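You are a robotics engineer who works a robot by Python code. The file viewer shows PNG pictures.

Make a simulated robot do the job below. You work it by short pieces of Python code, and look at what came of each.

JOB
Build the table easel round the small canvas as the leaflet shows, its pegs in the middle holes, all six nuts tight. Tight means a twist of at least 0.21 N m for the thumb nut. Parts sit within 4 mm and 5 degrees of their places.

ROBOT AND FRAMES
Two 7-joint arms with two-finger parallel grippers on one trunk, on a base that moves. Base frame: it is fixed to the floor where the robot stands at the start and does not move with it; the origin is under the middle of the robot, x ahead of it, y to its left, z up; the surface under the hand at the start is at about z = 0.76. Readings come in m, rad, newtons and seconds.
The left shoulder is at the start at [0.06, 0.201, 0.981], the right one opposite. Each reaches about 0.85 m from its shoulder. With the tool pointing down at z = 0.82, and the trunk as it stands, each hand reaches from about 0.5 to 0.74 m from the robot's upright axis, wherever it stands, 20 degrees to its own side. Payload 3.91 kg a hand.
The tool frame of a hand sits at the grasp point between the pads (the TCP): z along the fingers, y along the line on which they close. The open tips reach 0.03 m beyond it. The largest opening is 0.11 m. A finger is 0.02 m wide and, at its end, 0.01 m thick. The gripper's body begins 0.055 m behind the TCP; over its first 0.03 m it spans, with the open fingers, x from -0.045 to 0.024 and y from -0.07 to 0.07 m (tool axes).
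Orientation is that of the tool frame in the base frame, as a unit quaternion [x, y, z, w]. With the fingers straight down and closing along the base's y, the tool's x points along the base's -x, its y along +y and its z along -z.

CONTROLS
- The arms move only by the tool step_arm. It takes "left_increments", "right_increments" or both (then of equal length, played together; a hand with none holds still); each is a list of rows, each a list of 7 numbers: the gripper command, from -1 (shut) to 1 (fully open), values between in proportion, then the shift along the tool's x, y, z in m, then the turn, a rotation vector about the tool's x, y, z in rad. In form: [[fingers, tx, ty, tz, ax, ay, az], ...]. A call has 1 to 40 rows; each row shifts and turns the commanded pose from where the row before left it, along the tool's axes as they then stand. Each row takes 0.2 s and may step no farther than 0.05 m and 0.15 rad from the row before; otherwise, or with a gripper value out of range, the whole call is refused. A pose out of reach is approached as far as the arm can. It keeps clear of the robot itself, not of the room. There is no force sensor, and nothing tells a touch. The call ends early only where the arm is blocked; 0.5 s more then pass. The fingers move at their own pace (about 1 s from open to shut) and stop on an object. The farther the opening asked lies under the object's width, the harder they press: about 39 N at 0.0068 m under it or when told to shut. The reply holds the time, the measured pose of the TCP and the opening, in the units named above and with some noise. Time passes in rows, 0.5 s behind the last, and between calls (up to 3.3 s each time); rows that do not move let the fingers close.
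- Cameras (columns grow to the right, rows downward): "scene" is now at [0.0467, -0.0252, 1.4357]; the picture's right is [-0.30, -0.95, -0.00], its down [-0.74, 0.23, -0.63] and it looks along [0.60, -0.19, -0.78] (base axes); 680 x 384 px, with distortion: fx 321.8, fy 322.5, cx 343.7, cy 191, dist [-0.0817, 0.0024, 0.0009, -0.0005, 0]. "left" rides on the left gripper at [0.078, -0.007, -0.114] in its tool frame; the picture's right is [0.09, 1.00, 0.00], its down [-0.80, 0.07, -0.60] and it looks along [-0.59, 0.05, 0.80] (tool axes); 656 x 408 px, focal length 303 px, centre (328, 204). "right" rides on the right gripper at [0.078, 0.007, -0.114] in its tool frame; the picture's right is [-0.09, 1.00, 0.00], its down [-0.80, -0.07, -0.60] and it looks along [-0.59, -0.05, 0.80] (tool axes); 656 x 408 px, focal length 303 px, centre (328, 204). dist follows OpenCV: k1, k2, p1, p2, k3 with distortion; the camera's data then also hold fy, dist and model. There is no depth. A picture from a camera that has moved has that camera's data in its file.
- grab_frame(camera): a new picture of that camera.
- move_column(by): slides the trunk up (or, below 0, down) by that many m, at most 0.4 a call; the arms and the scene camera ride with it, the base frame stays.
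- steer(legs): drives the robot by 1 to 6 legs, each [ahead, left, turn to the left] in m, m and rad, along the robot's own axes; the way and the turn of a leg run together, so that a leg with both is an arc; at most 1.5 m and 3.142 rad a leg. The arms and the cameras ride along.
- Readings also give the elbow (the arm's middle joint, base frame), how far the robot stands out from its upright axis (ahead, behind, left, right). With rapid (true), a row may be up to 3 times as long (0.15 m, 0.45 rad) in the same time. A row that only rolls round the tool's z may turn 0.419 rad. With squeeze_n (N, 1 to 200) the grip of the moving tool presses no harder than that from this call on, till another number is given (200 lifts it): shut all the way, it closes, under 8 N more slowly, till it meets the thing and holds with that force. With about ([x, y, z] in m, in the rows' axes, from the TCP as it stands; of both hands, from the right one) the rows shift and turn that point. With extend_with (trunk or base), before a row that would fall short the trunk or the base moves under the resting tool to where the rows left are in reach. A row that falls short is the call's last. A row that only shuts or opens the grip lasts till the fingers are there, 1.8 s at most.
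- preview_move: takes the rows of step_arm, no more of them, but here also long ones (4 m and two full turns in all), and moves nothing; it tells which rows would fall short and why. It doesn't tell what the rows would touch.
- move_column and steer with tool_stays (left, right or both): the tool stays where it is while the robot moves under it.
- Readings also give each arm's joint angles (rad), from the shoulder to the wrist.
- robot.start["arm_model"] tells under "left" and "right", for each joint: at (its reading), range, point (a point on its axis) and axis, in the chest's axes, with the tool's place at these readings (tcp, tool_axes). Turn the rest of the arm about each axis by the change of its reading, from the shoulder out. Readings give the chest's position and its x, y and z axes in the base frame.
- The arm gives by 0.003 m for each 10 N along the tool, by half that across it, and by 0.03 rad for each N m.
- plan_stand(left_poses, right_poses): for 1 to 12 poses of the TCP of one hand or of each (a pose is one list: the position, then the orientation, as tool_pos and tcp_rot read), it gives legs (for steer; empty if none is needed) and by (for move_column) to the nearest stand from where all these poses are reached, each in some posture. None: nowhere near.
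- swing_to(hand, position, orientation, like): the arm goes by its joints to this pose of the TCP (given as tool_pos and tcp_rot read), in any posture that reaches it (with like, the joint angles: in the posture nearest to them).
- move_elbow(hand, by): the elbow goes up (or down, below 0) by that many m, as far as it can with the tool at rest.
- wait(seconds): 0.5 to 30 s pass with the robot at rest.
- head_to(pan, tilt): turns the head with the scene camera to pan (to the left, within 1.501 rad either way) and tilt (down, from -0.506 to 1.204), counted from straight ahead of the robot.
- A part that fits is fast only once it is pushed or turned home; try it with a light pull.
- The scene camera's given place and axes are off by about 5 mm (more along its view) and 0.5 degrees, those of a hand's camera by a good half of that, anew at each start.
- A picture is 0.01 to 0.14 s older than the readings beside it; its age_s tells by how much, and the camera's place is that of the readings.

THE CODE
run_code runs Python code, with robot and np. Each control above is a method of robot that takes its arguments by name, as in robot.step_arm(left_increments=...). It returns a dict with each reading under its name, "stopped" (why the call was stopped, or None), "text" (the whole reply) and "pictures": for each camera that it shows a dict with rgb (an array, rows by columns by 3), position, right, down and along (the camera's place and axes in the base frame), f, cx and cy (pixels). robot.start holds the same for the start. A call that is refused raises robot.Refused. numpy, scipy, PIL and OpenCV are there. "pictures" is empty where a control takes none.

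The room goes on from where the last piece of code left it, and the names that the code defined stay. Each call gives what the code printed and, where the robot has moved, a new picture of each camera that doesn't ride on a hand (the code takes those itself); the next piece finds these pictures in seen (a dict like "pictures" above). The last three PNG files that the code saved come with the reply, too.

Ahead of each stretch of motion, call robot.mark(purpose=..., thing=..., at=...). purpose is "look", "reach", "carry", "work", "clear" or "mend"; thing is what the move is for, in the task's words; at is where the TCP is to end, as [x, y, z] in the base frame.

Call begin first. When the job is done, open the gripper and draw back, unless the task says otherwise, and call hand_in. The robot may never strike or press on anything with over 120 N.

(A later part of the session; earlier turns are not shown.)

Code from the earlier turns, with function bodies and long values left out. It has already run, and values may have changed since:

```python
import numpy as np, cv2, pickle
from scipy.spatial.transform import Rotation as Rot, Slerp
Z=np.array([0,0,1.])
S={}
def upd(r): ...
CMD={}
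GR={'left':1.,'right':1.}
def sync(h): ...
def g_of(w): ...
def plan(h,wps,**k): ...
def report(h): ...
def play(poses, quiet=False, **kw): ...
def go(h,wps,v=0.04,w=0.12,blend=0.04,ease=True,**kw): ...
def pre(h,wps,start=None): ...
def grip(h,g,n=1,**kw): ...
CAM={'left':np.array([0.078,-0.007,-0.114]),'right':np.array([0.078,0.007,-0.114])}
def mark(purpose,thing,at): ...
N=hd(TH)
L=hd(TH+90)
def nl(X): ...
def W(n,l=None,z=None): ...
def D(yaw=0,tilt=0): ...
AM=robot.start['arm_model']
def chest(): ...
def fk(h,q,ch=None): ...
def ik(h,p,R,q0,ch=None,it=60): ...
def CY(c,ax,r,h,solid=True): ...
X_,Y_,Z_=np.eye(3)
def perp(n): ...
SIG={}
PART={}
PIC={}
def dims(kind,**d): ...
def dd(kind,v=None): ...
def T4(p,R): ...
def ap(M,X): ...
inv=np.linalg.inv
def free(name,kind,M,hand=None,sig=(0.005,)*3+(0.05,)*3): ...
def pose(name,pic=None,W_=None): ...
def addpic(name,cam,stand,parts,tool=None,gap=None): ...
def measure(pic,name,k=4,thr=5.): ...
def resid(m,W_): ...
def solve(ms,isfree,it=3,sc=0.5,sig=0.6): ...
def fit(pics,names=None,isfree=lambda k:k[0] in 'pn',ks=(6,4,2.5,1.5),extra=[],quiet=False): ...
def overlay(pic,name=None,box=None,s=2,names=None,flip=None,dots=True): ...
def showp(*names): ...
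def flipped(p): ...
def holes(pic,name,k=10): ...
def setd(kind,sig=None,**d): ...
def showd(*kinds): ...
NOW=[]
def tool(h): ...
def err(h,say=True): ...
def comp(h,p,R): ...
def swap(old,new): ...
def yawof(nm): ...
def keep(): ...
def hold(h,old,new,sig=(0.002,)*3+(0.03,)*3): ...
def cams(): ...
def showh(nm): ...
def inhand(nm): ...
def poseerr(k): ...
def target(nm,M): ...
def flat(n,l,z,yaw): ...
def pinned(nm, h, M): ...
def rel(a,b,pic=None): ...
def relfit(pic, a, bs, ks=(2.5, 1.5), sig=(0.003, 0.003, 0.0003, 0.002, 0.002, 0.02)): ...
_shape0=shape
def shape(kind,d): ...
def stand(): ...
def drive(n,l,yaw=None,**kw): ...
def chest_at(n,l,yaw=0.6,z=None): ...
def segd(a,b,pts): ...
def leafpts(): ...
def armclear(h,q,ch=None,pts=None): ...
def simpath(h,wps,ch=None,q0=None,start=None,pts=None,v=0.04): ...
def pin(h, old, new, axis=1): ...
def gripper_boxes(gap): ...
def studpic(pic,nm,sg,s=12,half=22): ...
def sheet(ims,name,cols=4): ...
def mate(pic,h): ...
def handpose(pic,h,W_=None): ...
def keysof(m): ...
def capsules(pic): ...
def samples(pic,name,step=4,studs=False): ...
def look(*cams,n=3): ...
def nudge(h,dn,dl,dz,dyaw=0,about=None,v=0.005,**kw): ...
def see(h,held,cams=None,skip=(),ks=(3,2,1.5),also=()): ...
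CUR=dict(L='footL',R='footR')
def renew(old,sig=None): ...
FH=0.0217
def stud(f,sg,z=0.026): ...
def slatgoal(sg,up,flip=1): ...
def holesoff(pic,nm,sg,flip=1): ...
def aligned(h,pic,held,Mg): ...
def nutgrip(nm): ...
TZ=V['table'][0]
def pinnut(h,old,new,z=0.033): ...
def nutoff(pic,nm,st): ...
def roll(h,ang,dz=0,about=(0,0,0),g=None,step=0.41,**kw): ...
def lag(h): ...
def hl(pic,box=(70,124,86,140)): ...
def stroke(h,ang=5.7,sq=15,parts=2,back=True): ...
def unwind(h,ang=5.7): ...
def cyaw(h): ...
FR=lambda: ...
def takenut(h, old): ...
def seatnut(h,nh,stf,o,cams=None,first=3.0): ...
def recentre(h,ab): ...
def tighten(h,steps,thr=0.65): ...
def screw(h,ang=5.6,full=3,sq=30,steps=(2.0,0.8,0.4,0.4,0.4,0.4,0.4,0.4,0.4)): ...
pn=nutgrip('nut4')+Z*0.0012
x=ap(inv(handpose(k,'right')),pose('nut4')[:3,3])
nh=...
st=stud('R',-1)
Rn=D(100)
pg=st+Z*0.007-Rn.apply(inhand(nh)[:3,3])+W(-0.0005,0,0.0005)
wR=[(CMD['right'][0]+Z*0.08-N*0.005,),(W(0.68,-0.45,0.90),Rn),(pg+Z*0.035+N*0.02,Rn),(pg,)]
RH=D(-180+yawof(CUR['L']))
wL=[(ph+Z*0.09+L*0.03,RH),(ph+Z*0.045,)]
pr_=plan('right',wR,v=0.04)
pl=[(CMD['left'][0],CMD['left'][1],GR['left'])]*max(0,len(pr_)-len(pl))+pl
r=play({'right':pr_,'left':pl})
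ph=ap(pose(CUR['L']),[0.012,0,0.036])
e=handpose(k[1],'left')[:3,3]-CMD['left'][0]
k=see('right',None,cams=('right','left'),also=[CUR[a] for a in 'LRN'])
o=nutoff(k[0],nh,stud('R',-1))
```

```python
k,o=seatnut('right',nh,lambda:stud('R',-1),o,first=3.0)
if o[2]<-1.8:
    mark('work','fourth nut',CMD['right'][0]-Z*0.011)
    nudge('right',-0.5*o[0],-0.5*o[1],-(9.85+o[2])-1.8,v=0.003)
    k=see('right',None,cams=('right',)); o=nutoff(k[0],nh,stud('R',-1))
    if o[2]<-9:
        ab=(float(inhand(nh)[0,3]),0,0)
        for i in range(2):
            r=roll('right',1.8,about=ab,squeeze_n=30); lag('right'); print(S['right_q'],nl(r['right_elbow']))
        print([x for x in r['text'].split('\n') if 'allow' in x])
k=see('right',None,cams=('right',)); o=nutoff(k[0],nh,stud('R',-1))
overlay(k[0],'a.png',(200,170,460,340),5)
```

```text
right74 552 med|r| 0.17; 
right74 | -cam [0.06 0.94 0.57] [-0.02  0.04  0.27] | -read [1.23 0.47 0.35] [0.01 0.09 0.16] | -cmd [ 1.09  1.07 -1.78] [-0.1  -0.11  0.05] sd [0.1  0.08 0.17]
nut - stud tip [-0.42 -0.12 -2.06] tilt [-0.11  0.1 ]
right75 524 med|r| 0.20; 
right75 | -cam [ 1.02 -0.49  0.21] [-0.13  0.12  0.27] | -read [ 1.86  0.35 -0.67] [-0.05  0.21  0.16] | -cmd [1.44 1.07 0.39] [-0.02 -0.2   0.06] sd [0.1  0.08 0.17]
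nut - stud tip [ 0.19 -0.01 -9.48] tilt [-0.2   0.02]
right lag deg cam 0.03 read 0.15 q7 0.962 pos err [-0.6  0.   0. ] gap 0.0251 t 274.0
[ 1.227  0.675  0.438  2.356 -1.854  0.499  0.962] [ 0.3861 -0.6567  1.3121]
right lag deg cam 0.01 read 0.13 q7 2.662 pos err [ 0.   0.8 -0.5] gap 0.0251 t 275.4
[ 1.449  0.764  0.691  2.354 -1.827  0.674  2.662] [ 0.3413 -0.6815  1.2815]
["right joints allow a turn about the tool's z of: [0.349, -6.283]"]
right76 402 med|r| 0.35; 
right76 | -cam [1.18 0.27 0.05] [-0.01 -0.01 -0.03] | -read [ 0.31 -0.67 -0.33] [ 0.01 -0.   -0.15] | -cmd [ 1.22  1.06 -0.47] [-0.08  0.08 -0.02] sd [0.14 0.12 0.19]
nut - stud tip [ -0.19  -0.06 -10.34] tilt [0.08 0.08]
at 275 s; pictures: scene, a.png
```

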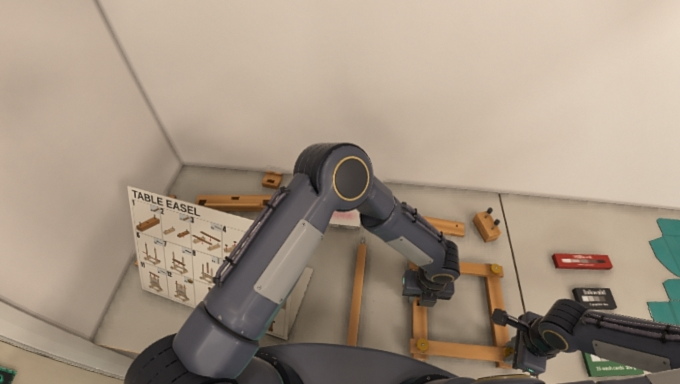

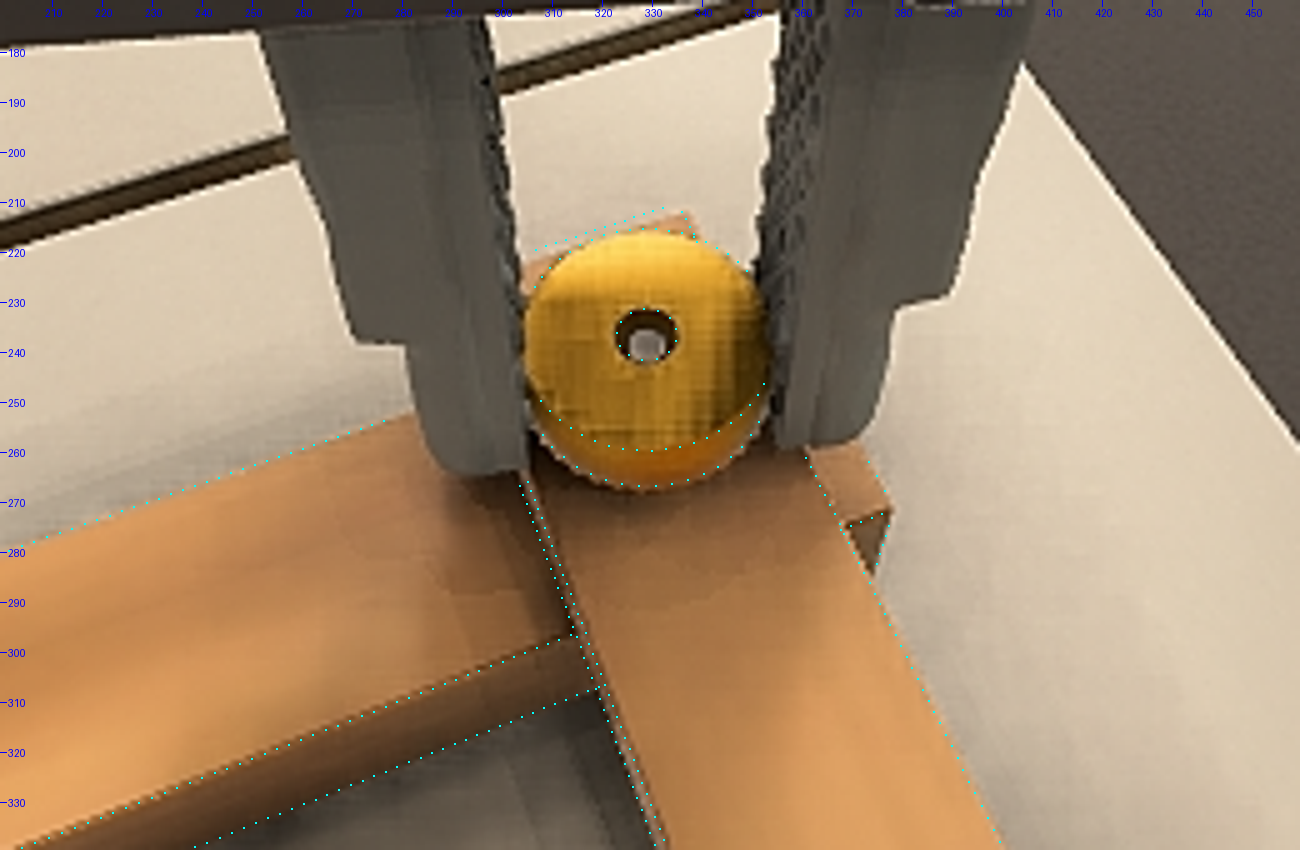

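```python
grip('right',g_of(0.04),quiet=True); p,R=CMD['right']; play({'right':[(p+R.apply(ab)-Z*0.0015,R,g_of(0.04))]},quiet=True)
def screw(h,ang=5.6,full=3,sq=30,steps=(2.0,0.8,0.4,0.4,0.4,0.4,0.4,0.4,0.4)):
    for i in range(full+1):
        if GR[h]<g_of(0.03): grip(h,g_of(0.04),quiet=True)
        r=roll(h,-ang)
        if r['stopped']: return None
        grip(h,-1,quiet=True,squeeze_n=sq)
        if i==full: return tighten(h,steps)
        r=roll(h,ang); x=lag(h)
        if r['stopped'] or x>0.6: return x>0.6
print(screw('right',5.9,steps=(3.0,0.8,0.42,0.42,0.42,0.42,0.42)))
k=look('right'); fit([k],names=[x for x in NOW if x!=nh],isfree=lambda q:q[0]=='n',ks=(3,2,1.5)); overlay(k,'a.png',(200,170,460,340),5,dots=False)
```

```text
right lag deg cam -0.34 read -0.18 q7 2.641 pos err [-0.2  0.1 -2.1] gap 0.0272 t 285.1
right lag deg cam -0.25 read -0.13 q7 2.635 pos err [-0.6 -0.1 -2.3] gap 0.0252 t 293.9
right lag deg cam -0.43 read -0.39 q7 2.634 pos err [ 0.6 -0.5 -2.5] gap 0.0271 t 302.9
right lag deg cam -0.06 read -0.01 q7 -2.496 pos err [ 0.1  0.6 -1.8] gap 0.0253 t 308.2
right lag deg cam -0.51 read -0.47 q7 -0.112 pos err [ 0.4 -0.1 -2.4] gap 0.0251 t 310.3
right lag deg cam -0.09 read 0.11 q7 0.627 pos err [ 1.   0.6 -2.8] gap 0.0251 t 311.0
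right lag deg cam 0.01 read 0.07 q7 1.026 pos err [-0.2  0.5 -1.3] gap 0.0251 t 311.8
right lag deg cam -0.02 read 0.14 q7 1.429 pos err [-0.8  0.6 -3.4] gap 0.0251 t 312.8
right lag deg cam 0.28 read 0.35 q7 1.812 pos err [-0.4 -0.1 -2.9] gap 0.0251 t 313.6
right lag deg cam 0.38 read 0.47 q7 2.204 pos err [-0.8  0.2 -2.6] gap 0.0251 t 314.4
right lag deg cam 0.44 read 0.33 q7 2.615 pos err [-0.3 -0.6 -2.8] gap 0.0254 t 315.3
False
right77 334 med|r| 0.37;
at 315 s; pictures: scene, a.png
```

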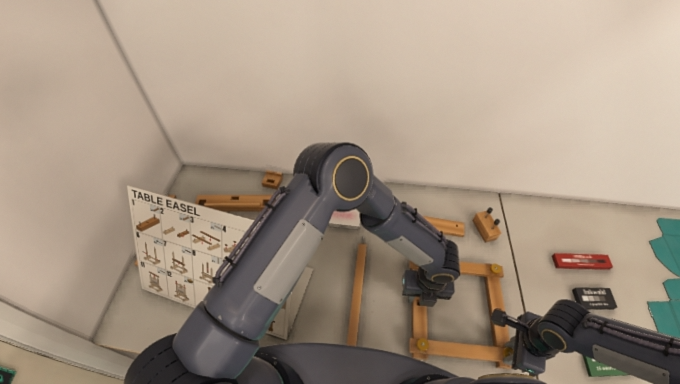

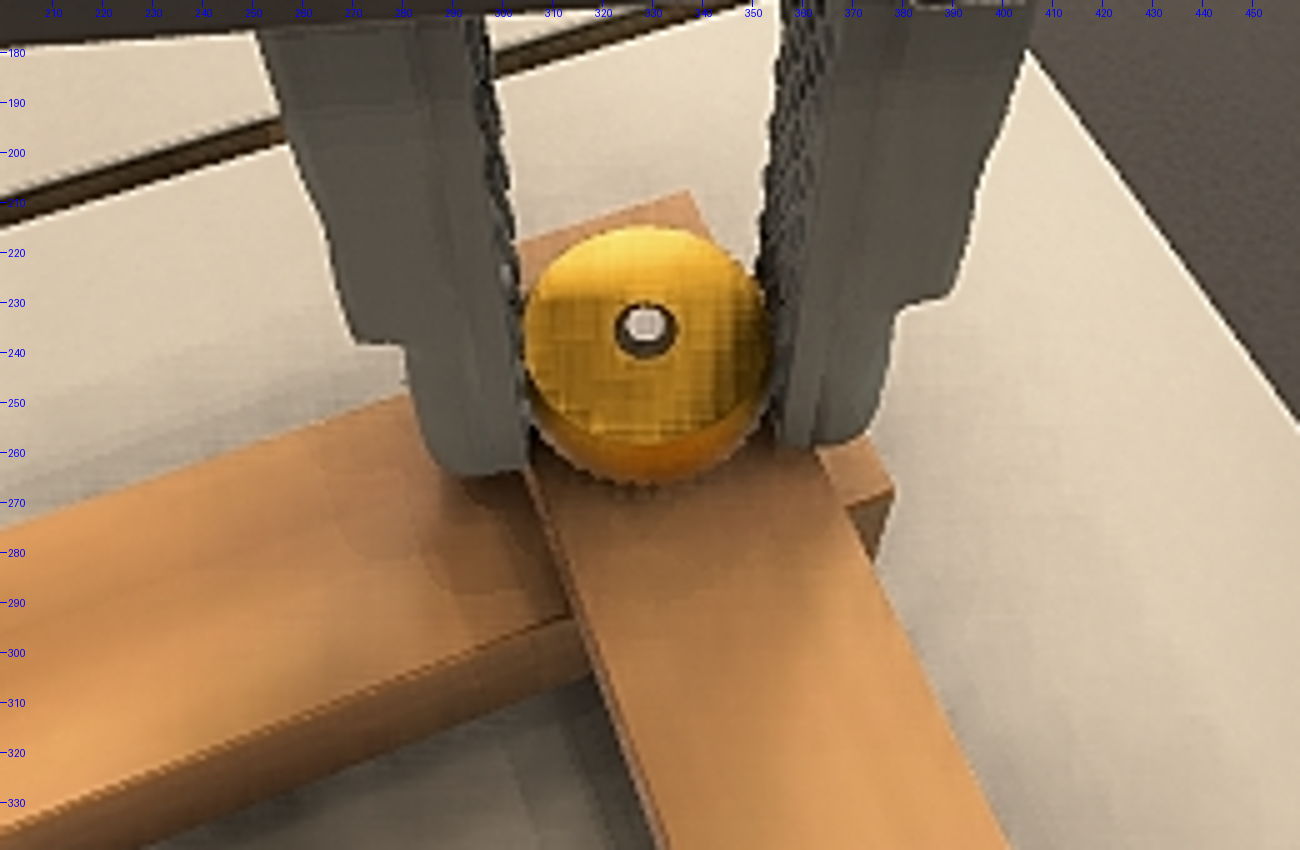

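```python
roll('right',0.25,squeeze_n=35); lag('right')
free('nutNR','nut',T4(stud('R',-1)-Z*0.0142,np.eye(3)),sig=[0.001,0.001,0.002,0.002,0.002,1e-5]); swap(nh,'nutNR')
mark('clear','fourth nut',CMD['right'][0]+Z*0.06)
play({'left':[(CMD['left'][0],CMD['left'][1],g_of(0.056))],'right':[(CMD['right'][0],CMD['right'][1],g_of(0.05))]},quiet=True,squeeze_n=200); lag('right'); print(cyaw('right')); keep()
showd('upright'); showp('upA','upB','ledge','holder')
```

```text
right lag deg cam 0.27 read 0.52 q7 2.852 pos err [-0.3  0.6 -2.2] gap 0.0252 t 316.0
right lag deg cam -0.27 read -0.24 q7 2.855 pos err [ 1.1 -1.  -2.2] gap 0.0503 t 317.0
-120.58875112536691
upright L=291.5 a=21.7 w=22.1 t=13.7 ty=14.0 tl=19.8 rs=3.0 hs=26.0 h0=78.1 hp=30.0 rh=3.1
upA [ 0.4393 -0.181   0.7581] ypr [-0.63  0.    0.  ] sd [0.4 0.2 0.7]
upB [ 0.756  -0.0369  0.758 ] ypr [90.9  0.   0. ] sd [0.3 0.5 1.5]
ledge [0.8278 0.2207 0.7579] ypr [-82.51   0.     0.  ] sd [0.4 0.4 1.2]
holder [ 0.8335 -0.5445  0.7581] ypr [21.11  0.    0.  ] sd [0.3 0.3 2.8]
at 317 s; pictures: scene
```

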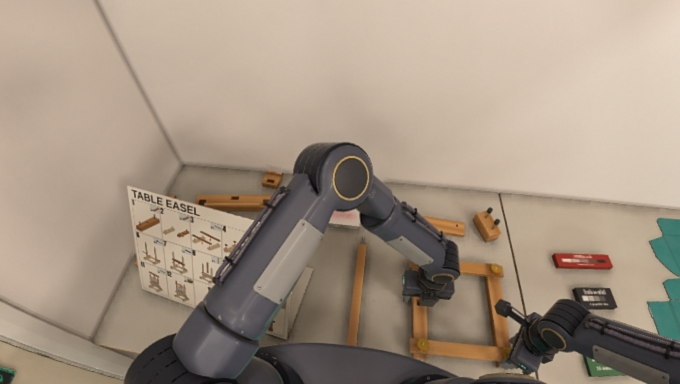

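```python
def upgrip(nm,s=0.052,t=-45):
    M=pose(nm); R=D(yawof(nm),t); return ap(M,[s,0,0.0105])-R.apply(Z)*0.03,R
pA,RA=upgrip('upA'); pB,RB=upgrip('upB')
zA=RA.apply(Z); zB=RB.apply(Z)
wL=[(CMD['left'][0]+Z*0.07,),(W(0.66,-0.27,0.92),D(-110)),(W(0.74,-0.19,0.94),D(-30),g_of(0.046)),(W(0.77,-0.10,0.94),D(45,-10)),(pB+Z*0.11-L*0.03,D(91,-35)),(pB+Z*0.06,RB)]
wR=[(CMD['right'][0]+Z*0.06,),(W(0.53,-0.46,0.92),D(-70,-10)),(W(0.53,-0.30,0.90),D(-20,-30),g_of(0.046)),(pA+Z*0.06,RA)]
simpath('left',wL+[(pB,)]); simpath('right',wR+[(pA,)]); pre('left',wL+[(pB,)])
```

```text
left err 0.0002 q [ 0.39  1.2  -0.08  1.33  0.62  0.91  0.69] elbow [0.595 0.179 1.204] {'up': 0.127, 'fore': -0.011, 'wrist': 0.058, 'cam': 0.088, 'body': 0.069}
right err 0.0001 q [ 0.37  1.72  0.86  1.64 -1.09  1.4   1.25] elbow [ 0.623 -0.475  1.04 ] {'up': 0.341, 'fore': 0.088, 'wrist': 0.096, 'cam': 0.103, 'body': 0.084}
every row is in reach
at 317 s; pictures: scene
```

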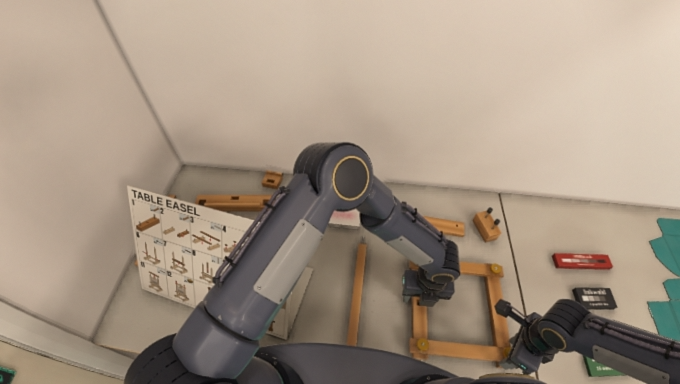

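```python
for s_,t_ in((0.052,-45),(0.04,-40),(0.052,-35),(0.06,-30),(0.075,-25),(0.09,-20),(0.09,-15),(0.10,-10)):
    pB,RB=upgrip('upB',s_,t_); print(s_,t_,end=' ')
    simpath('left',wL[:4]+[(pB+Z*0.06,RB),(pB,)])
```

```text
0.052 -45 left err 0.0002 q [ 0.39  1.2  -0.08  1.33  0.61  0.91  0.7 ] elbow [0.595 0.181 1.204] {'up': 0.127, 'fore': -0.012, 'wrist': 0.06, 'cam': 0.091, 'body': 0.084}
0.04 -40 left err 0.0002 q [ 0.32  1.17 -0.1   1.39  0.59  0.81  0.75] elbow [0.599 0.163 1.22 ] {'up': 0.139, 'fore': 0.0, 'wrist': 0.062, 'cam': 0.091, 'body': 0.084}
0.052 -35 left err 0.0002 q [ 0.28  1.14 -0.14  1.41  0.55  0.76  0.79] elbow [0.599 0.154 1.233] {'up': 0.15, 'fore': 0.008, 'wrist': 0.062, 'cam': 0.091, 'body': 0.081}
0.06 -30 left err 0.0002 q [ 0.23  1.12 -0.18  1.44  0.51  0.71  0.85] elbow [0.601 0.141 1.244] {'up': 0.15, 'fore': 0.015, 'wrist': 0.064, 'cam': 0.091, 'body': 0.079}
0.075 -25 left err 0.0002 q [ 0.18  1.1  -0.23  1.46  0.47  0.67  0.9 ] elbow [0.601 0.129 1.254] {'up': 0.15, 'fore': 0.02, 'wrist': 0.064, 'cam': 0.091, 'body': 0.077}
0.09 -20 left err 0.0002 q [ 0.14  1.09 -0.28  1.47  0.42  0.64  0.96] elbow [0.602 0.117 1.262] {'up': 0.15, 'fore': 0.025, 'wrist': 0.063, 'cam': 0.09, 'body': 0.075}
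0.09 -15 left err 0.0002 q [ 0.06  1.09 -0.33  1.5   0.38  0.59  1.04] elbow [0.605 0.095 1.269] {'up': 0.15, 'fore': 0.032, 'wrist': 0.066, 'cam': 0.091, 'body': 0.076}
0.1 -10 left err 0.0002 q [-0.    1.1  -0.39  1.51  0.33  0.55  1.12] elbow [0.606 0.077 1.274] {'up': 0.15, 'fore': 0.036, 'wrist': 0.068, 'cam': 0.091, 'body': 0.075}
at 317 s; pictures: none, as the robot has not moved
```

```python
pA,RA=upgrip('upA',0.055,-36); pB,RB=upgrip('upB',0.052,-30)
wL=[(CMD['left'][0]+Z*0.07,),(W(0.66,-0.27,0.92),D(-110)),(W(0.74,-0.19,0.94),D(-30),g_of(0.046)),(W(0.77,-0.10,0.94),D(45,-10)),(pB+Z*0.11-L*0.03,D(91,-25)),(pB+Z*0.075,RB)]
wR=[(CMD['right'][0]+Z*0.06,),(W(0.53,-0.46,0.92),D(-70,-8)),(W(0.54,-0.30,0.90),D(-20,-25),g_of(0.046)),(pA+Z*0.06+N*0.005,RA)]
pre('right',wR+[(pA,)])
mark('reach','uprights',pA)
pl=plan('left',wL,v=0.04,w=0.145); pr_=plan('right',wR,v=0.03,w=0.11); print(len(pl),len(pr_))
pr_=[(CMD['right'][0],CMD['right'][1],GR['right'])]*max(0,len(pl)-len(pr_))+pr_
r=play({'left':pl,'right':pr_}); print(nl(r['left_elbow']),nl(r['right_elbow'])); simpath('left',[(pB,)])
k=look('left','right','scene')
for a in 'LRFN': renew(CUR[a])
for kk in k: PIC[kk]['parts']=list(NOW)
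fit(k,isfree=lambda q:q[0]=='n' or q in FR(),ks=(3,2,1.5)); poseerr(k[0]); poseerr(k[1]); showp(*[CUR[a] for a in 'LRFN'])
overlay(k[0],'a.png'); overlay(k[1],'b.png')
```

```text
right hand would fall short: row 3, 4, 5 (row 3: the arm would meet the other arm; short by 0.12 m and 0.681 rad; the last pose is in reach with the trunk moved by -0.5 m; with extend_with the robot looks for a place from which the rows are in reach)
37 25
left pos [ 0.7127 -0.2452  0.8702] err mm [-0.8  3.5  0.7] rot err deg [0.12 0.05 0.42] gap 0.0463 q [ 0.14  0.92 -0.21  1.56  0.49  0.78  0.94] t 325.6
right pos [ 0.415  -0.357   0.8501] err mm [ 0.7  1.6 -2.8] rot err deg [ 0.13 -0.04 -0.22] gap 0.0463 q [ 0.34  1.55  0.95  1.83 -1.1   1.37  1.41] t 325.6
[0.5722 0.1264 1.3049] [ 0.6283 -0.4872  1.0971]
left err 0.0000 q [ 0.21  1.12 -0.17  1.46  0.51  0.69  0.87] elbow [0.602 0.139 1.245] {'up': 0.157, 'fore': 0.016, 'wrist': 0.064, 'cam': 0.094, 'body': 0.082}
left78 324 med|r| 0.33; right78 307 med|r| 0.17; scene78 172 med|r| 0.14; 
left78 | -cam [-0.08  1.67 -0.98] [ 0.1  -0.01 -0.06] | -read [-0.73  0.82 -0.96] [ 0.18 -0.   -0.18] | -cmd [-2.74  3.81 -0.26] [0.28 0.09 0.24] sd [0.23 0.14 0.23]
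right78 | -cam [ 0.6   0.74 -0.27] [ 0.   -0.01  0.01] | -read [1.62 0.01 0.24] [-0.04 -0.16  0.06] | -cmd [ 1.7   1.75 -2.56] [ 0.09 -0.15 -0.16] sd [0.17 0.13 0.26]
footL_25 [ 0.5829 -0.3415  0.7581] ypr [0.64 0.   0.  ] sd [0.2 0.3 3.9]
footR_26 [ 0.5844 -0.5405  0.7582] ypr [0.42 0.   0.  ] sd [0.]
slatF_27 [ 0.6891 -0.4403  0.7798] ypr [90.17  0.    0.  ] sd [ 1.   3.  14.8]
slatN_28 [ 0.4771 -0.4421  0.7799] ypr [90.02  0.    0.  ] sd [0.5 0.2 4.4]
at 326 s; pictures: scene, a.png, b.png
```

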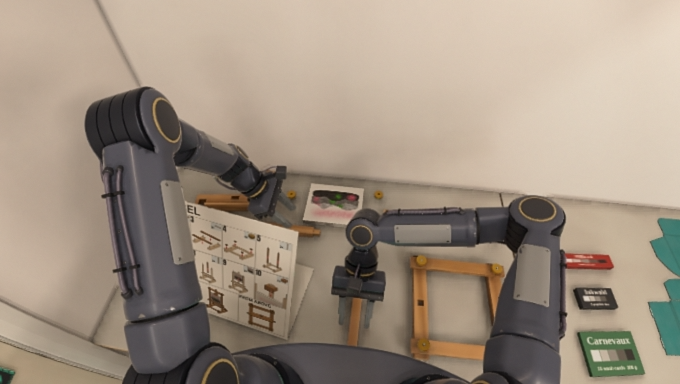

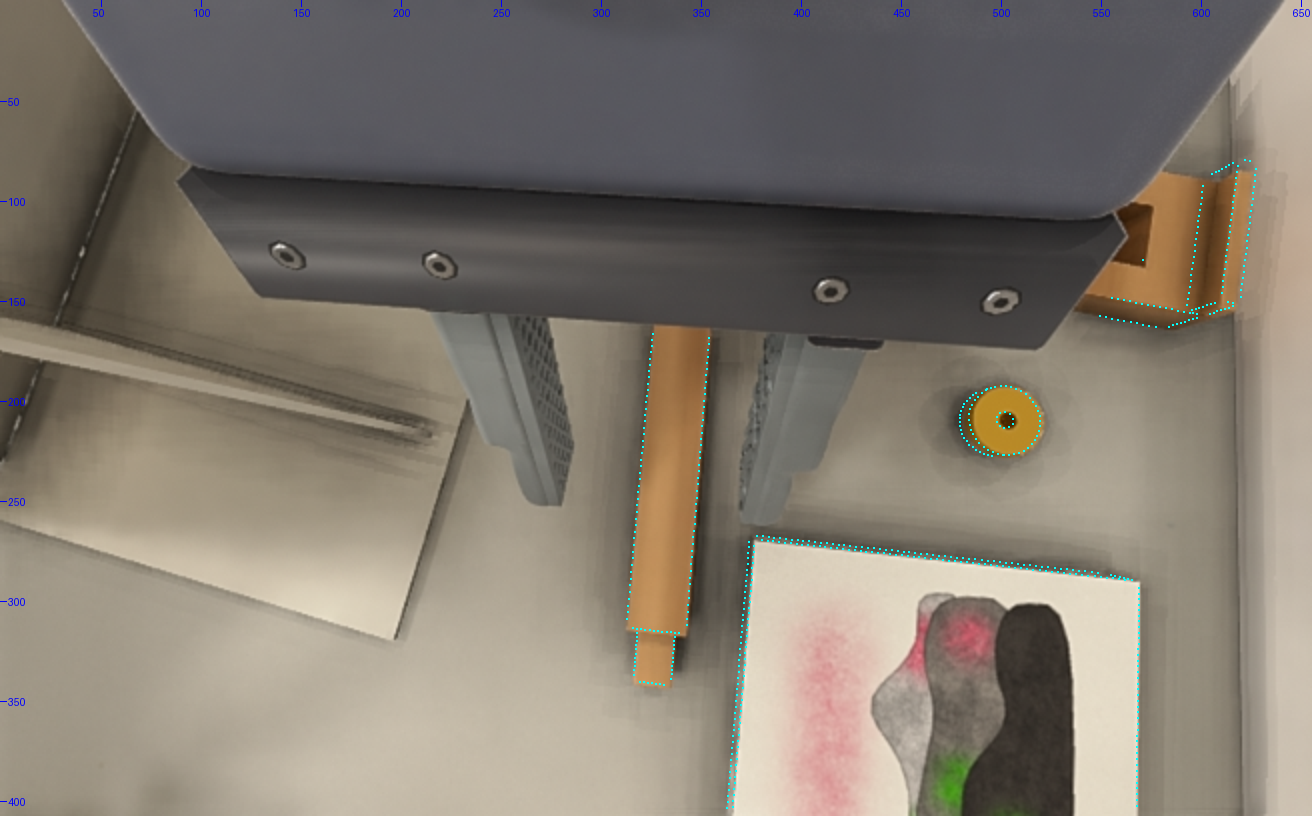

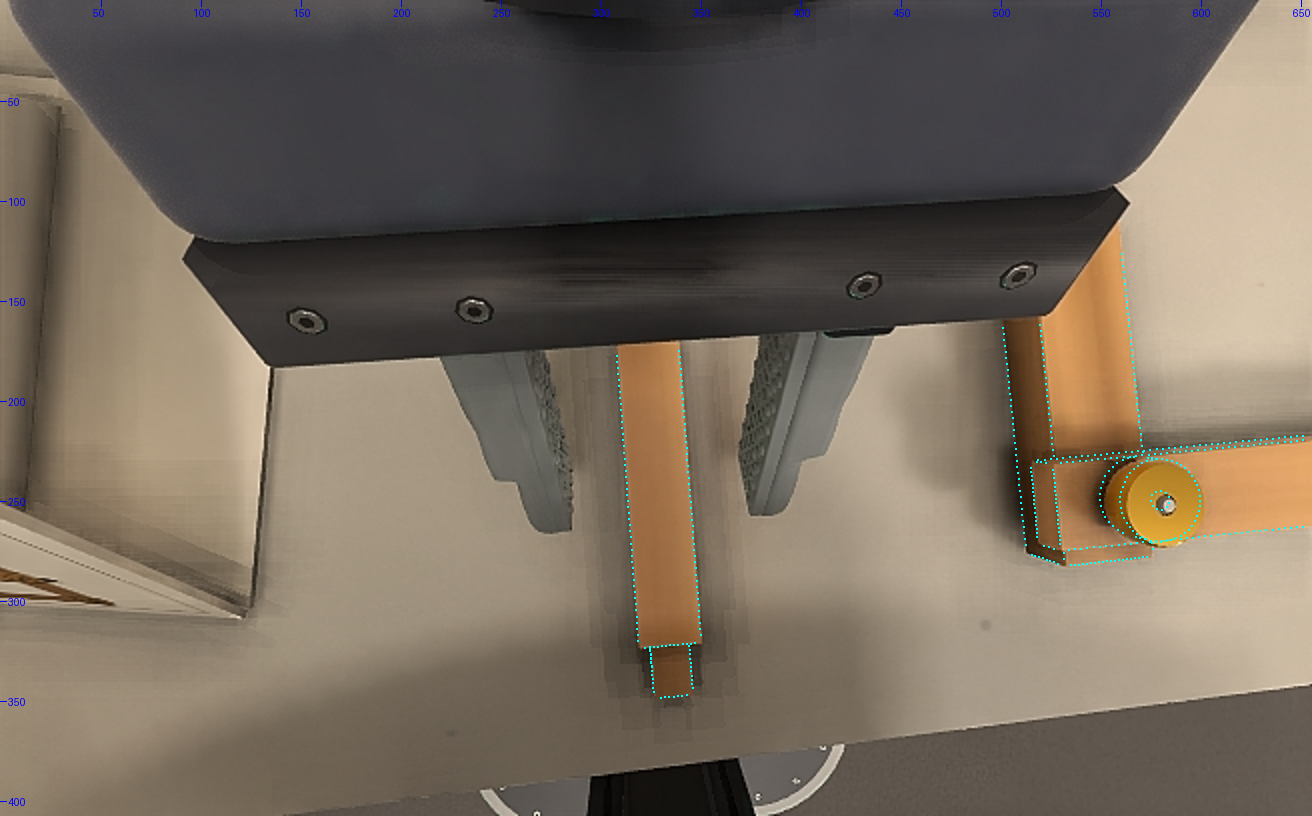

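```python
def shape(kind,d):
    if kind=='nfoot':
        o=_shape0('foot',dd('foot'))[:2]; n_=dd('nut')
        for s in(-1,1):
            z=FH+d['ts']; o+=[CY([s*0.105,0,z+n_['hc']],Z_,n_['r'],n_['h']),CY([s*0.105,0,z],Z_,n_['rc'],n_['hc'])]
        return o
    return _shape0(kind.rstrip('2'),d)
dims('nfoot',ts=0.0117); SIG['d:nfoot'][:]=0.0003
for x in('nutFR','nutFL','nutNL','nutNR'): NOW.remove(x)
for a in 'LR': PART[renew(CUR[a])]['kind']='nfoot'
eL=handpose(k[0],'left')[:3,3]-CMD['left'][0]; eR=handpose(k[1],'right')[:3,3]-CMD['right'][0]
r=play({'left':plan('left',[(pB-eL*0.6,)],v=0.02,blend=0.02),'right':plan('right',[(pA-eR*0.7,)],v=0.02,blend=0.02)}); print(armclear('left',S['left_q']))
play({h:[(CMD[h][0],CMD[h][1],g_of(0.01))] for h in('left','right')})
a_=renew('upA'); b_=renew('upB')
k=look('left','right','scene'); fit(k,isfree=lambda q:q[0]=='n' or q in FR()+['p:'+a_,'p:'+b_],ks=(4,2.5,1.5)); poseerr(k[0]); poseerr(k[1])
def pin(h,old,new,pic,axis=1,sp=0.0006,sr=0.003):
    M=inv(handpose(pic,h))@pose(old); a=M[:3,axis]; s=np.sign(a[1]); Rc=Rot.align_vectors([[0,s,0]],[a])[0].as_matrix()
    M2=T4(M[:3,3],Rc@M[:3,:3]); print('pin',new,(M[:3,3]*1000).round(2),'turn',np.degrees(Rot.from_matrix(Rc).as_rotvec()).round(2)); M2[1,3]=0
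    sig=np.array([sp]*3+[0.002]*3); sig[axis]=0.0002; sig[3+axis]=sr
    free(new,PART[old]['kind'],M2,hand=h,sig=sig); swap(old,new)
pin('left',b_,'upBh',k[0]); pin('right',a_,'upAh',k[1])
overlay(k[0],'a.png'); overlay(k[1],'b.png')
```

```text
left pos [ 0.7134 -0.2518  0.7947] err mm [-0.8 -0.3  0. ] rot err deg [0.11 0.01 0.27] gap 0.0463 q [ 0.22  1.12 -0.17  1.46  0.52  0.68  0.86] t 327.7
right pos [ 0.4105 -0.3577  0.7927] err mm [ 2.4 -0.2 -2. ] rot err deg [ 0.13 -0.04 -0.22] gap 0.0463 q [ 0.36  1.66  0.84  1.77 -1.21  1.3   1.36] t 327.7
{'up': 0.159, 'fore': 0.017, 'wrist': 0.072, 'cam': 0.119, 'body': 0.11}
left pos [ 0.7135 -0.2516  0.7949] err mm [-0.7 -0.1  0.2] rot err deg [0.03 0.13 0.31] gap 0.0218 q [ 0.22  1.12 -0.17  1.46  0.52  0.68  0.87] t 328.7
right pos [ 0.4105 -0.3574  0.7922] err mm [ 2.4  0.1 -2.5] rot err deg [ 0.05 -0.03 -0.08] gap 0.0214 q [ 0.36  1.66  0.84  1.77 -1.21  1.3   1.36] t 328.7
left79 394 med|r| 0.24; right79 343 med|r| 0.19; scene79 135 med|r| 0.13; 
left79 | -cam [ 0.32  0.67 -1.64] [0.02 0.03 0.04] | -read [-1.24  3.05 -1.52] [ 0.16  0.06 -0.  ] | -cmd [-1.81  2.67 -1.28] [0.14 0.19 0.31] sd [0.17 0.11 0.21]
right79 | -cam [-0.13  0.38 -0.48] [ 0.01  0.01 -0.  ] | -read [-0.62  0.01 -0.16] [-0.08 -0.04  0.01] | -cmd [ 1.61  0.96 -2.64] [-0.02 -0.04 -0.07] sd [0.42 0.47 0.35]
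pin upBh [41.42 -0.01 64.54] turn [-0.03  0.   -0.33]
pin upAh [39.58  0.06 70.61] turn [-0.    0.    0.04]
at 329 s; pictures: scene, a.png, b.png
```

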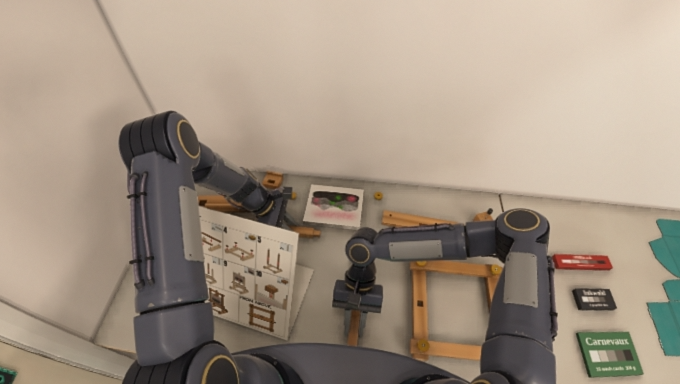

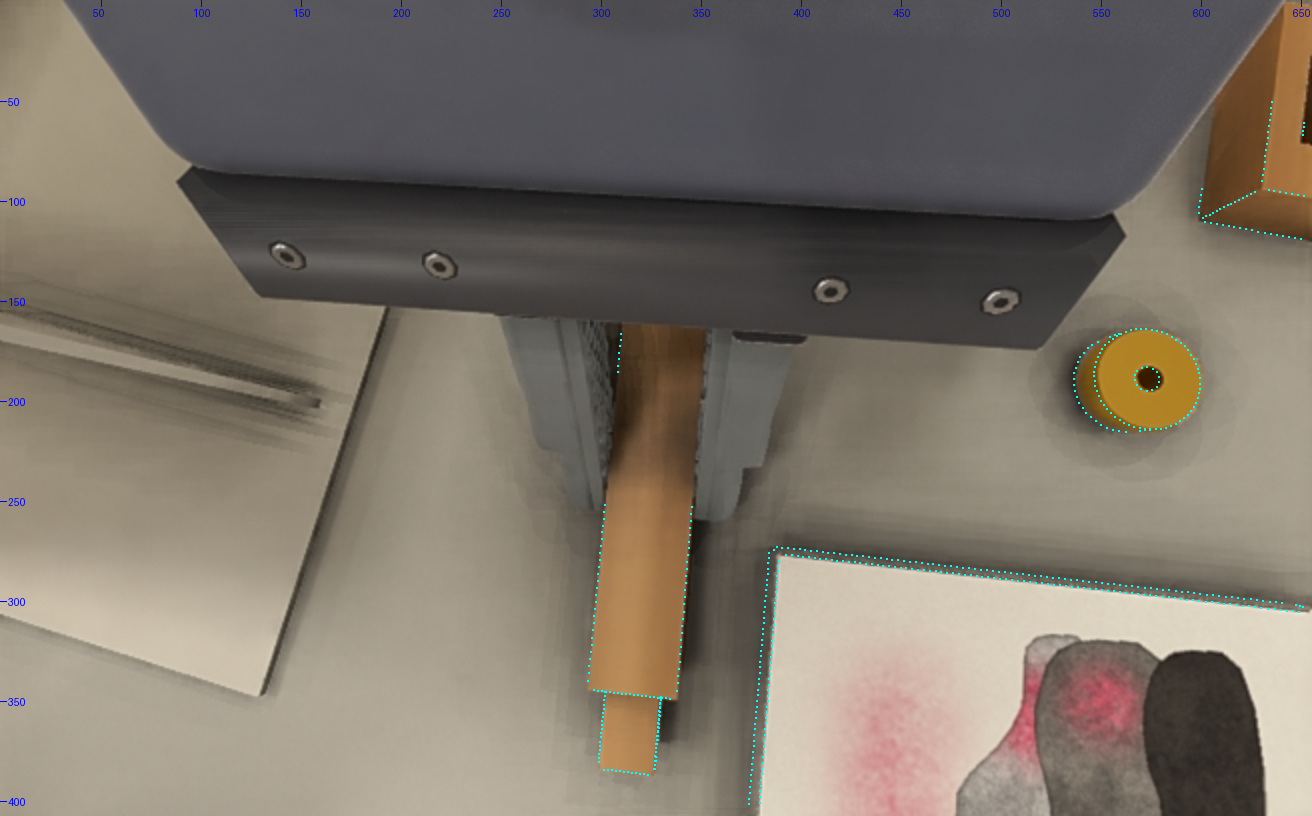

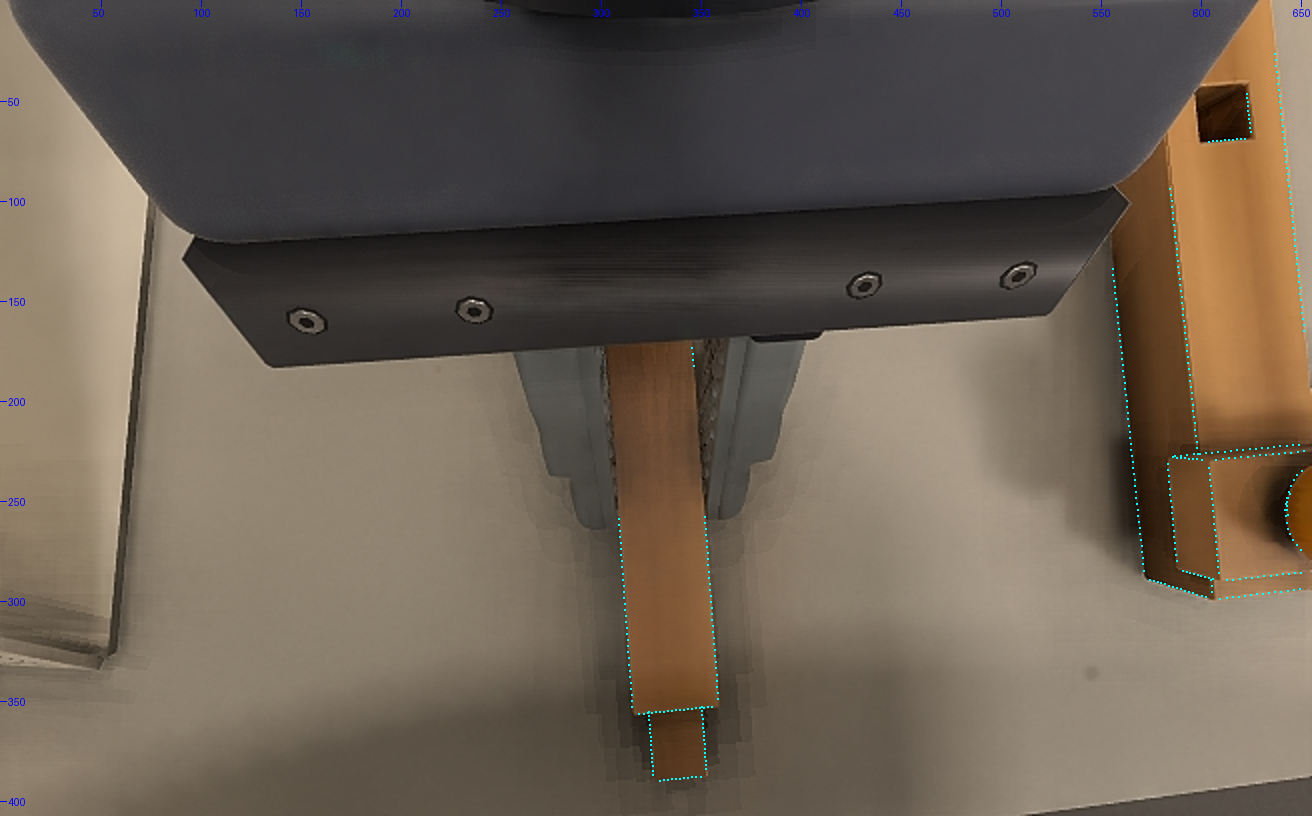

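```python
lib6=r'''
def cloud(kind,res=0.008):
    o=[]
    for p in shape(kind,dd(kind)):
        if p[0]=='box':
            g=[np.linspace(a,b,max(2,int((b-a)/res)+1)) for a,b in zip(p[1],p[2])]; G=np.stack(np.meshgrid(*g),-1).reshape(-1,3); o.append(G[((G==p[1])|(G==p[2])).any(1)])
        elif p[0]=='cyl':
            a,b=perp(p[2]); o.append(np.array([p[1]+p[3]*(a*np.cos(t)+b*np.sin(t))+p[2]*z for t in np.arange(8)*np.pi/4 for z in np.linspace(0,p[4],max(2,int(p[4]/res)+1))]))
    return np.vstack(o)
def boxd(x,lo,hi): return np.linalg.norm(np.maximum(0,np.maximum(np.array(lo)-x,x-np.array(hi))),axis=1)
def segds(a,b,pts):
    ab=b-a; t=np.clip(((pts-a)@ab)/(ab@ab),0,1); return np.linalg.norm(pts-(a+t[:,None]*ab),axis=1)
def links(h,q,ch=None):
    t,T,J,ax=fk(h,q,ch); return t,T,J,ax
def linkd(h,J,ax,p,R,gap,pts,fingers=True):
    z=R.apply(Z); x=R.inv().apply(pts-p); c=CAM[h]
    o=dict(upper=segds(J[1],J[3],pts)-0.055,elbow=segds(J[3]-ax[3]*0.02,J[3]+ax[3]*0.02,pts)-0.058,fore=segds(J[3],J[5],pts)-0.043,wrist=np.minimum(segds(p-z*0.205,p-z*0.125,pts)-0.045,segds(J[5]-ax[5]*0.015,J[5]+ax[5]*0.015,pts)-0.046),
        cam=np.minimum(np.linalg.norm(x-(c+[0.008,0,-0.011]),axis=1)-0.028,segds(c+[0.008,0,-0.02],np.array([0.03,0,-0.16]),x)-0.012),body=boxd(x,[-0.045,-max(0.058,gap/2+0.016),-0.125],[0.025,max(0.058,gap/2+0.016),-0.053]))
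    if fingers:
        xa=x.copy(); xa[:,1]=np.abs(xa[:,1]); o['finger']=np.minimum(boxd(xa,[-0.011,gap/2,0.008],[0.011,gap/2+0.011,0.03]),boxd(xa,[-0.0125,gap/2,-0.055],[0.0125,gap/2+0.02,0.01]))
    return o
def handcloud(h,J,p,R,gap):
    G=np.array([[a,b,c] for a in(-0.045,-0.01,0.025) for b in(-0.058,-0.03,0,0.03,0.058) for c in(-0.125,-0.09,-0.053)]+[[a,s*(gap/2+b),c] for a in(-0.011,0.011) for s in(-1,1) for b in(0,0.011) for c in(-0.03,0,0.03)]+[list(CAM[h]+[0.008,0,-0.011]+0.028*np.array(d)) for d in np.vstack([np.eye(3),-np.eye(3)])])
    return np.vstack([p+R.apply(G)]+[J[a]+(J[b]-J[a])*t+r*np.array(d) for a,b,r in((3,5,0.043),(1,3,0.055)) for t in np.linspace(0,1,7) for d in np.vstack([np.eye(3),-np.eye(3)])]+[J[5]+0.05*d for d in np.vstack([np.eye(3),-np.eye(3)])])
def chestd(pts,ch=None):
    c,C=ch if ch is not None else chest(); x=(pts-c)@C
    front=0.2-0.06*(np.minimum(np.abs(x[:,1]),0.215)/0.215)**2
    return np.linalg.norm(np.maximum(0,np.stack([x[:,0]-front,np.abs(x[:,1])-0.215,np.maximum(-0.265-x[:,2],x[:,2]+0.17)],1)),axis=1)
def check(poses,ch=None,start=None,q0=None,thr=0.03,ignore=(),every=1):
    n=max([len(v) for v in poses.values()]); P_={h:(list(poses[h])+[poses[h][-1]]*(n-len(poses[h])) if h in poses else [(start or CMD)[h][:2]+(GR[h],)]*n) for h in('left','right')}
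    st={nm:ap(pose(nm),cloud(PART[nm]['kind'])) for nm in NOW if not PART[nm].get('hand') and nm not in ignore}; st['leaflet']=leafpts()
    held={h:[nm for nm in NOW if PART[nm].get('hand')==h] for h in P_}; q={h:(q0 or {}).get(h,S[h+'_q']) for h in P_}; worst={}; emax=0
    def note(k,v,i):
        if v<worst.get(k,(9,))[0]: worst[k]=(float(v),i)
    from scipy.spatial import cKDTree
    trees={k:cKDTree(v) for k,v in st.items()}
    for i in range(n):
        cur={}
        for h in P_:
            p,R,g=P_[h][i]; q[h],e=ik(h,p,R,q[h],ch); emax=max(emax,e); t,T,J,ax=fk(h,q[h],ch); gap=max((g+1)*0.055,S[h+'_gap'] if held[h] else 0)
            cur[h]=(J,ax,p,R,gap,{nm:ap(T4(p,R)@inhand(nm),cloud(PART[nm]['kind'])) for nm in held[h]})
        for h in poses:
            J,ax,p,R,gap,hc=cur[h]; o='right' if h=='left' else 'left'; hp=handcloud(h,J,p,R,gap)
            for nm,pts in st.items():
                for k,d in linkd(h,J,ax,p,R,gap,pts).items(): note(h[0]+'.'+k+'-'+nm,d.min(),i)
            note(h[0]+'-table',hp[nl(hp)[:,0]>0.375][:,2].min()-TZ if (nl(hp)[:,0]>0.375).any() else 1,i); x=nl(hp); note(h[0]+'-backwall',(0.975-0.011*(x[:,1]-0.47)-x[:,0]).min(),i); note(h[0]+'-leftwall',0.47-x[:,1].max(),i); note(h[0]+'-chest',chestd(hp[:75],ch).min(),i)
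            note('arms',min(d.min() for d in linkd(o,*cur[o][:5],hp).values()),i)
            for nm,pts in hc.items():
                for k,t_ in trees.items(): note(nm+'-'+k,t_.query(pts)[0].min(),i)
                for k,d in linkd(h,J,ax,p,R,gap,pts,False).items():
                    if k in('upper','elbow','fore'): note(nm+'-own '+k,d.min(),i)
                note(nm+'-other arm',min(d.min() for d in linkd(o,*cur[o][:5],pts).values()),i); note(nm+'-chest',chestd(pts,ch).min(),i)
                x=nl(pts); note(nm+'-table',pts[:,2].min()-TZ,i); note(nm+'-backwall',(0.975-0.011*(x[:,1]-0.47)-x[:,0]).min(),i); note(nm+'-leftwall',0.47-x[:,1].max(),i)
                for nm2,p2 in cur[o][5].items(): note(nm+'-'+nm2,cKDTree(p2).query(pts)[0].min(),i)
    print('rows',n,'ik err %.4f'%emax,{h:(q[h].round(2).tolist(),nl(cur[h][0][3]).round(2).tolist()) for h in poses}); print('  ','; '.join('%s %.0f@%d'%(k,v[0]*1000,v[1]) for k,v in sorted(worst.items(),key=lambda kv:kv[1][0]) if v[0]<thr))
    return q
def still(h,n): return [(CMD[h][0],CMD[h][1],GR[h])]*max(0,n)
'''
open('lib6.py','w').write(lib6); exec(lib6)
def upgoal(f,up,dn=0):
    F=pose(CUR[f]); a=dd('upright')['a']
    return F@T4([a/2+dn,0,FH+up],np.stack([Z_,Y_,-X_],1))
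pR_,RR_=target('upAh',upgoal('R',0.05,0.15)); pL_,RL_=target('upBh',upgoal('L',0.055,0.15)); print(nl(pR_),nl(pL_),nl(RR_.apply(Z)),nl(RL_.apply(Z)))
wR=[(CMD['right'][0]+Z*0.035+N*0.01,),(W(0.58,-0.25,0.88),D(0,-10)),(W(0.66,-0.42,0.90),D(0,30)),(pR_,RR_)]
wL=[(CMD['left'][0]+Z*0.04,),(W(0.76,-0.08,0.89),D(90,5)),(W(0.76,-0.20,0.91),D(60,40)),(pL_,RL_)]
pr_=plan('right',wR,v=0.03,w=0.1); pl=plan('left',wL,v=0.03,w=0.1); pl=still('left',3)+pl; print(len(pl),len(pr_))
q=check({'left':pl,'right':pr_})
```

```text
[ 0.7113 -0.5395  0.9034] [ 0.7081 -0.3399  0.9029] [ 0.8094  0.006  -0.5872] [ 0.8672  0.0119 -0.4978]
31 19
rows 31 ik err 0.0002 {'left': ([-1.71, 1.81, -0.98, 1.62, -0.27, 0.12, 1.83], [0.27, -0.31, 1.17]), 'right': ([1.57, 1.2, 1.12, 2.17, -2.83, 0.61, 1.34], [0.31, -0.72, 1.14])}
   arms -26@30; upBh-table 1@0; l-table 5@0; l.finger-canvas 12@0; upAh-slatF_27 12@14; upAh-table 13@0; r-table 16@0; upAh-footR_30 18@17; upBh-canvas 21@0; upAh-footL_29 22@10; upBh-footL_29 28@30
at 329 s; pictures: none, as the robot has not moved
```

```python
lib7=r'''
def swivel(h,q,ch=None):
    J=fk(h,q,ch)[2]; u=J[5]-J[1]; u/=np.linalg.norm(u); up=Z-u*u[2]; up/=np.linalg.norm(up); e=J[3]-J[1]
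    return np.degrees(np.arctan2(e@np.cross(up,u),e@up))    # >0: elbow to the left of the line
def postures(h,p,R,sw,ch=None):
    # joint solutions with the elbow at swivel sw (deg, + = to the left), for both wrist branches
    rg=np.array(AM[h]['range']); out=[]; rng=np.random.default_rng(0)
    for tr in range(14):
        q=np.array([0,1.0,0,1.4,rng.uniform(-2.5,2.5),rng.choice([-1,1])*0.9,rng.uniform(-2.5,2.5)])
        for _ in range(60):
            t,T,pts,axs=fk(h,q,ch); s0=swivel(h,q,ch); e=np.r_[p-t,0.3*(R*T.inv()).as_rotvec(),0.2*np.radians((sw-s0+180)%360-180)]
            if np.linalg.norm(e)<3e-4: break
            js=np.zeros(7)
            for i in range(4): q2=q.copy(); q2[i]+=1e-4; js[i]=0.2*np.radians(swivel(h,q2,ch)-s0)/1e-4
            J=np.vstack([np.cross(axs,t-pts).T,0.3*axs.T,js]); dq=np.linalg.solve(J.T@J+1e-5*np.eye(7),J.T@e)
            q=np.clip(q+dq*min(1,0.5/np.abs(dq).max()),rg[:,0]+0.05,rg[:,1]-0.05)
        if np.linalg.norm(e)<1e-3 and not any(np.abs(q-o).max()<0.1 for o in out): out.append(q)
    return out
_ik0=ik
QFIX={}
def ik(h,p,R,q0,ch=None,it=60):
    k=(h,tuple(np.round(p,6)))
    return (QFIX[k],0) if k in QFIX else _ik0(h,p,R,q0,ch,it)
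def swingposes(h,q1,q0=None,n=16,ch=None,g=None):
    q0=S[h+'_q'] if q0 is None else q0; o=[]
    for s in np.linspace(0,1,n+1)[1:]:
        q=q0+(q1-q0)*s; t,T,_,_=fk(h,q,ch); QFIX[(h,tuple(np.round(t,6)))]=q; o.append((t,T,GR[h] if g is None else g))
    return o
def swing(h,p,R,like):
    r=upd(robot.swing_to(hand=h,position=[float(x) for x in p],orientation=[float(x) for x in R.as_quat()],like=[float(x) for x in like]))
    if r['stopped']: print('STOPPED',r['text']); sync(h)
    else: CMD[h]=(np.array(p),R)
    report(h); print('  elbow',nl(r[h+'_elbow']),'chest z',r['chest position'][2]); return r
'''
open('lib7.py','w').write(lib7); exec(lib7)
print(swivel('left',S['left_q']),swivel('right',S['right_q']))
for h,p_,R_,sws in(('left',pL_,RL_,(0,15,30)),('right',pR_,RR_,(0,-20,-40))):
    for sw in sws: print(h,sw,[(q.round(2).tolist(),nl(fk(h,q)[2][3]).round(2).tolist()) for q in postures(h,p_,R_,sw)])
pre('left',wL); pre('right',wR)
```

```text
11.36156589475721 -83.38285788862662
left 0 [([-1.1, 1.4, -0.18, 1.62, 1.32, -0.88, -0.48], [0.46, -0.23, 1.29]), ([-1.1, 1.4, -0.18, 1.62, -1.82, 0.88, 2.66], [0.46, -0.23, 1.29])]
left 15 [([-0.91, 1.39, 0.04, 1.62, 1.19, -1.07, -0.56], [0.51, -0.2, 1.28]), ([-0.91, 1.39, 0.04, 1.62, -1.95, 1.07, 2.58], [0.51, -0.2, 1.28])]
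left 30 [([-0.73, 1.41, 0.26, 1.62, 1.05, -1.25, -0.65], [0.56, -0.16, 1.26]), ([-0.73, 1.41, 0.26, 1.62, -2.09, 1.25, 2.49], [0.56, -0.16, 1.26])]
right 0 [([0.34, 0.76, -0.41, 2.17, -0.64, -0.91, 0.03], [0.53, -0.53, 1.34])]
right -20 [([0.78, 0.72, 0.1, 2.17, -0.52, -0.73, -0.33], [0.47, -0.61, 1.32]), ([0.78, 0.72, 0.1, 2.17, 2.62, 0.73, 2.81], [0.47, -0.61, 1.32])]
right -40 [([1.18, 0.82, 0.58, 2.17, -0.28, -0.6, -0.81], [0.41, -0.67, 1.27])]
left hand would fall short: row 3, 4 (row 3: the arm would meet the other arm; short by 0.014 m and 0.087 rad; the last pose is in reach with the trunk moved by -0.2 m; with extend_with the robot looks for a place from which the rows are in reach)
every row is in reach
at 329 s; pictures: scene
```

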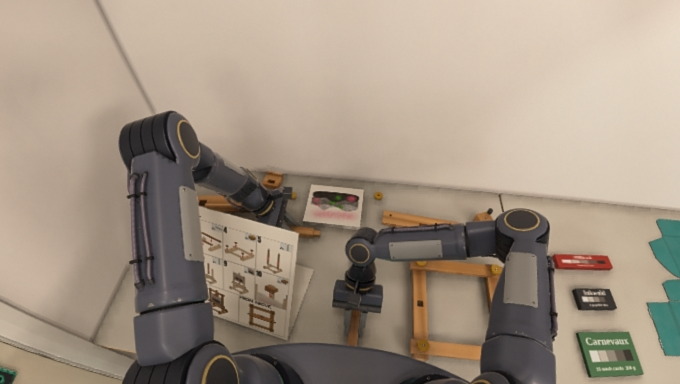

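```python
qR1=[q for q in postures('right',pR_,RR_,-20) if q[5]<0][0]; qL1=[q for q in postures('left',pL_,RL_,10) if q[5]<0][0]
wR=[(CMD['right'][0]+Z*0.035+N*0.008,),(W(0.56,-0.20,0.885),D(0,-22))]
wL=[(CMD['left'][0]+Z*0.035,),(W(0.76,-0.03,0.885),D(91,-15))]
pr_=plan('right',wR,v=0.025,w=0.1); pl=plan('left',wL,v=0.025,w=0.1)
q=check({'left':pl,'right':pr_})
sR=swingposes('right',qR1,q['right']); print([nl(x[0]).round(2).tolist() for x in sR[::3]])
check({'right':sR},start={'left':pl[-1]},q0=q)
sL=swingposes('left',qL1,q['left']); print([nl(x[0]).round(2).tolist() for x in sL[::3]])
check({'left':sL},start={'right':sR[-1]},q0={'left':q['left'],'right':qR1},thr=0.05);
```

```text
rows 7 ik err 0.0001 {'left': ([-0.25, 0.97, -0.4, 1.59, 0.4, 0.66, 1.27], [0.58, 0.03, 1.34]), 'right': ([0.35, 1.39, 1.0, 1.91, -1.21, 1.36, 1.44], [0.63, -0.5, 1.15])}
   upBh-table 7@0; upAh-table 10@0; l-table 11@0; l.finger-canvas 12@0; r-table 13@0; upBh-canvas 21@0; upAh-chest 30@4
[[0.56, -0.2, 0.88], [0.57, -0.21, 0.86], [0.61, -0.24, 0.85], [0.66, -0.3, 0.85], [0.7, -0.4, 0.86], [0.71, -0.54, 0.9]]
rows 16 ik err 0.0000 {'right': ([0.78, 0.72, 0.1, 2.17, -0.52, -0.73, -0.33], [0.47, -0.61, 1.32])}
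   upAh-slatF_27 2@12; upAh-footL_29 2@11; upAh-table 9@11; r.finger-footL_29 10@10; r.finger-slatF_27 23@10; upAh-footR_30 26@15
[[0.77, -0.06, 0.88], [0.8, -0.15, 0.88], [0.81, -0.23, 0.89], [0.79, -0.29, 0.89], [0.76, -0.32, 0.9], [0.71, -0.34, 0.9]]
rows 16 ik err 0.0000 {'left': ([-0.97, 1.39, -0.03, 1.62, 1.23, -1.01, -0.53], [0.5, -0.21, 1.29])}
   upBh-footL_29 28@15; upBh-slatF_27 31@15; upBh-bar 41@9; upBh-table 49@12; upBh-canvas 50@2
at 329 s; pictures: none, as the robot has not moved
```

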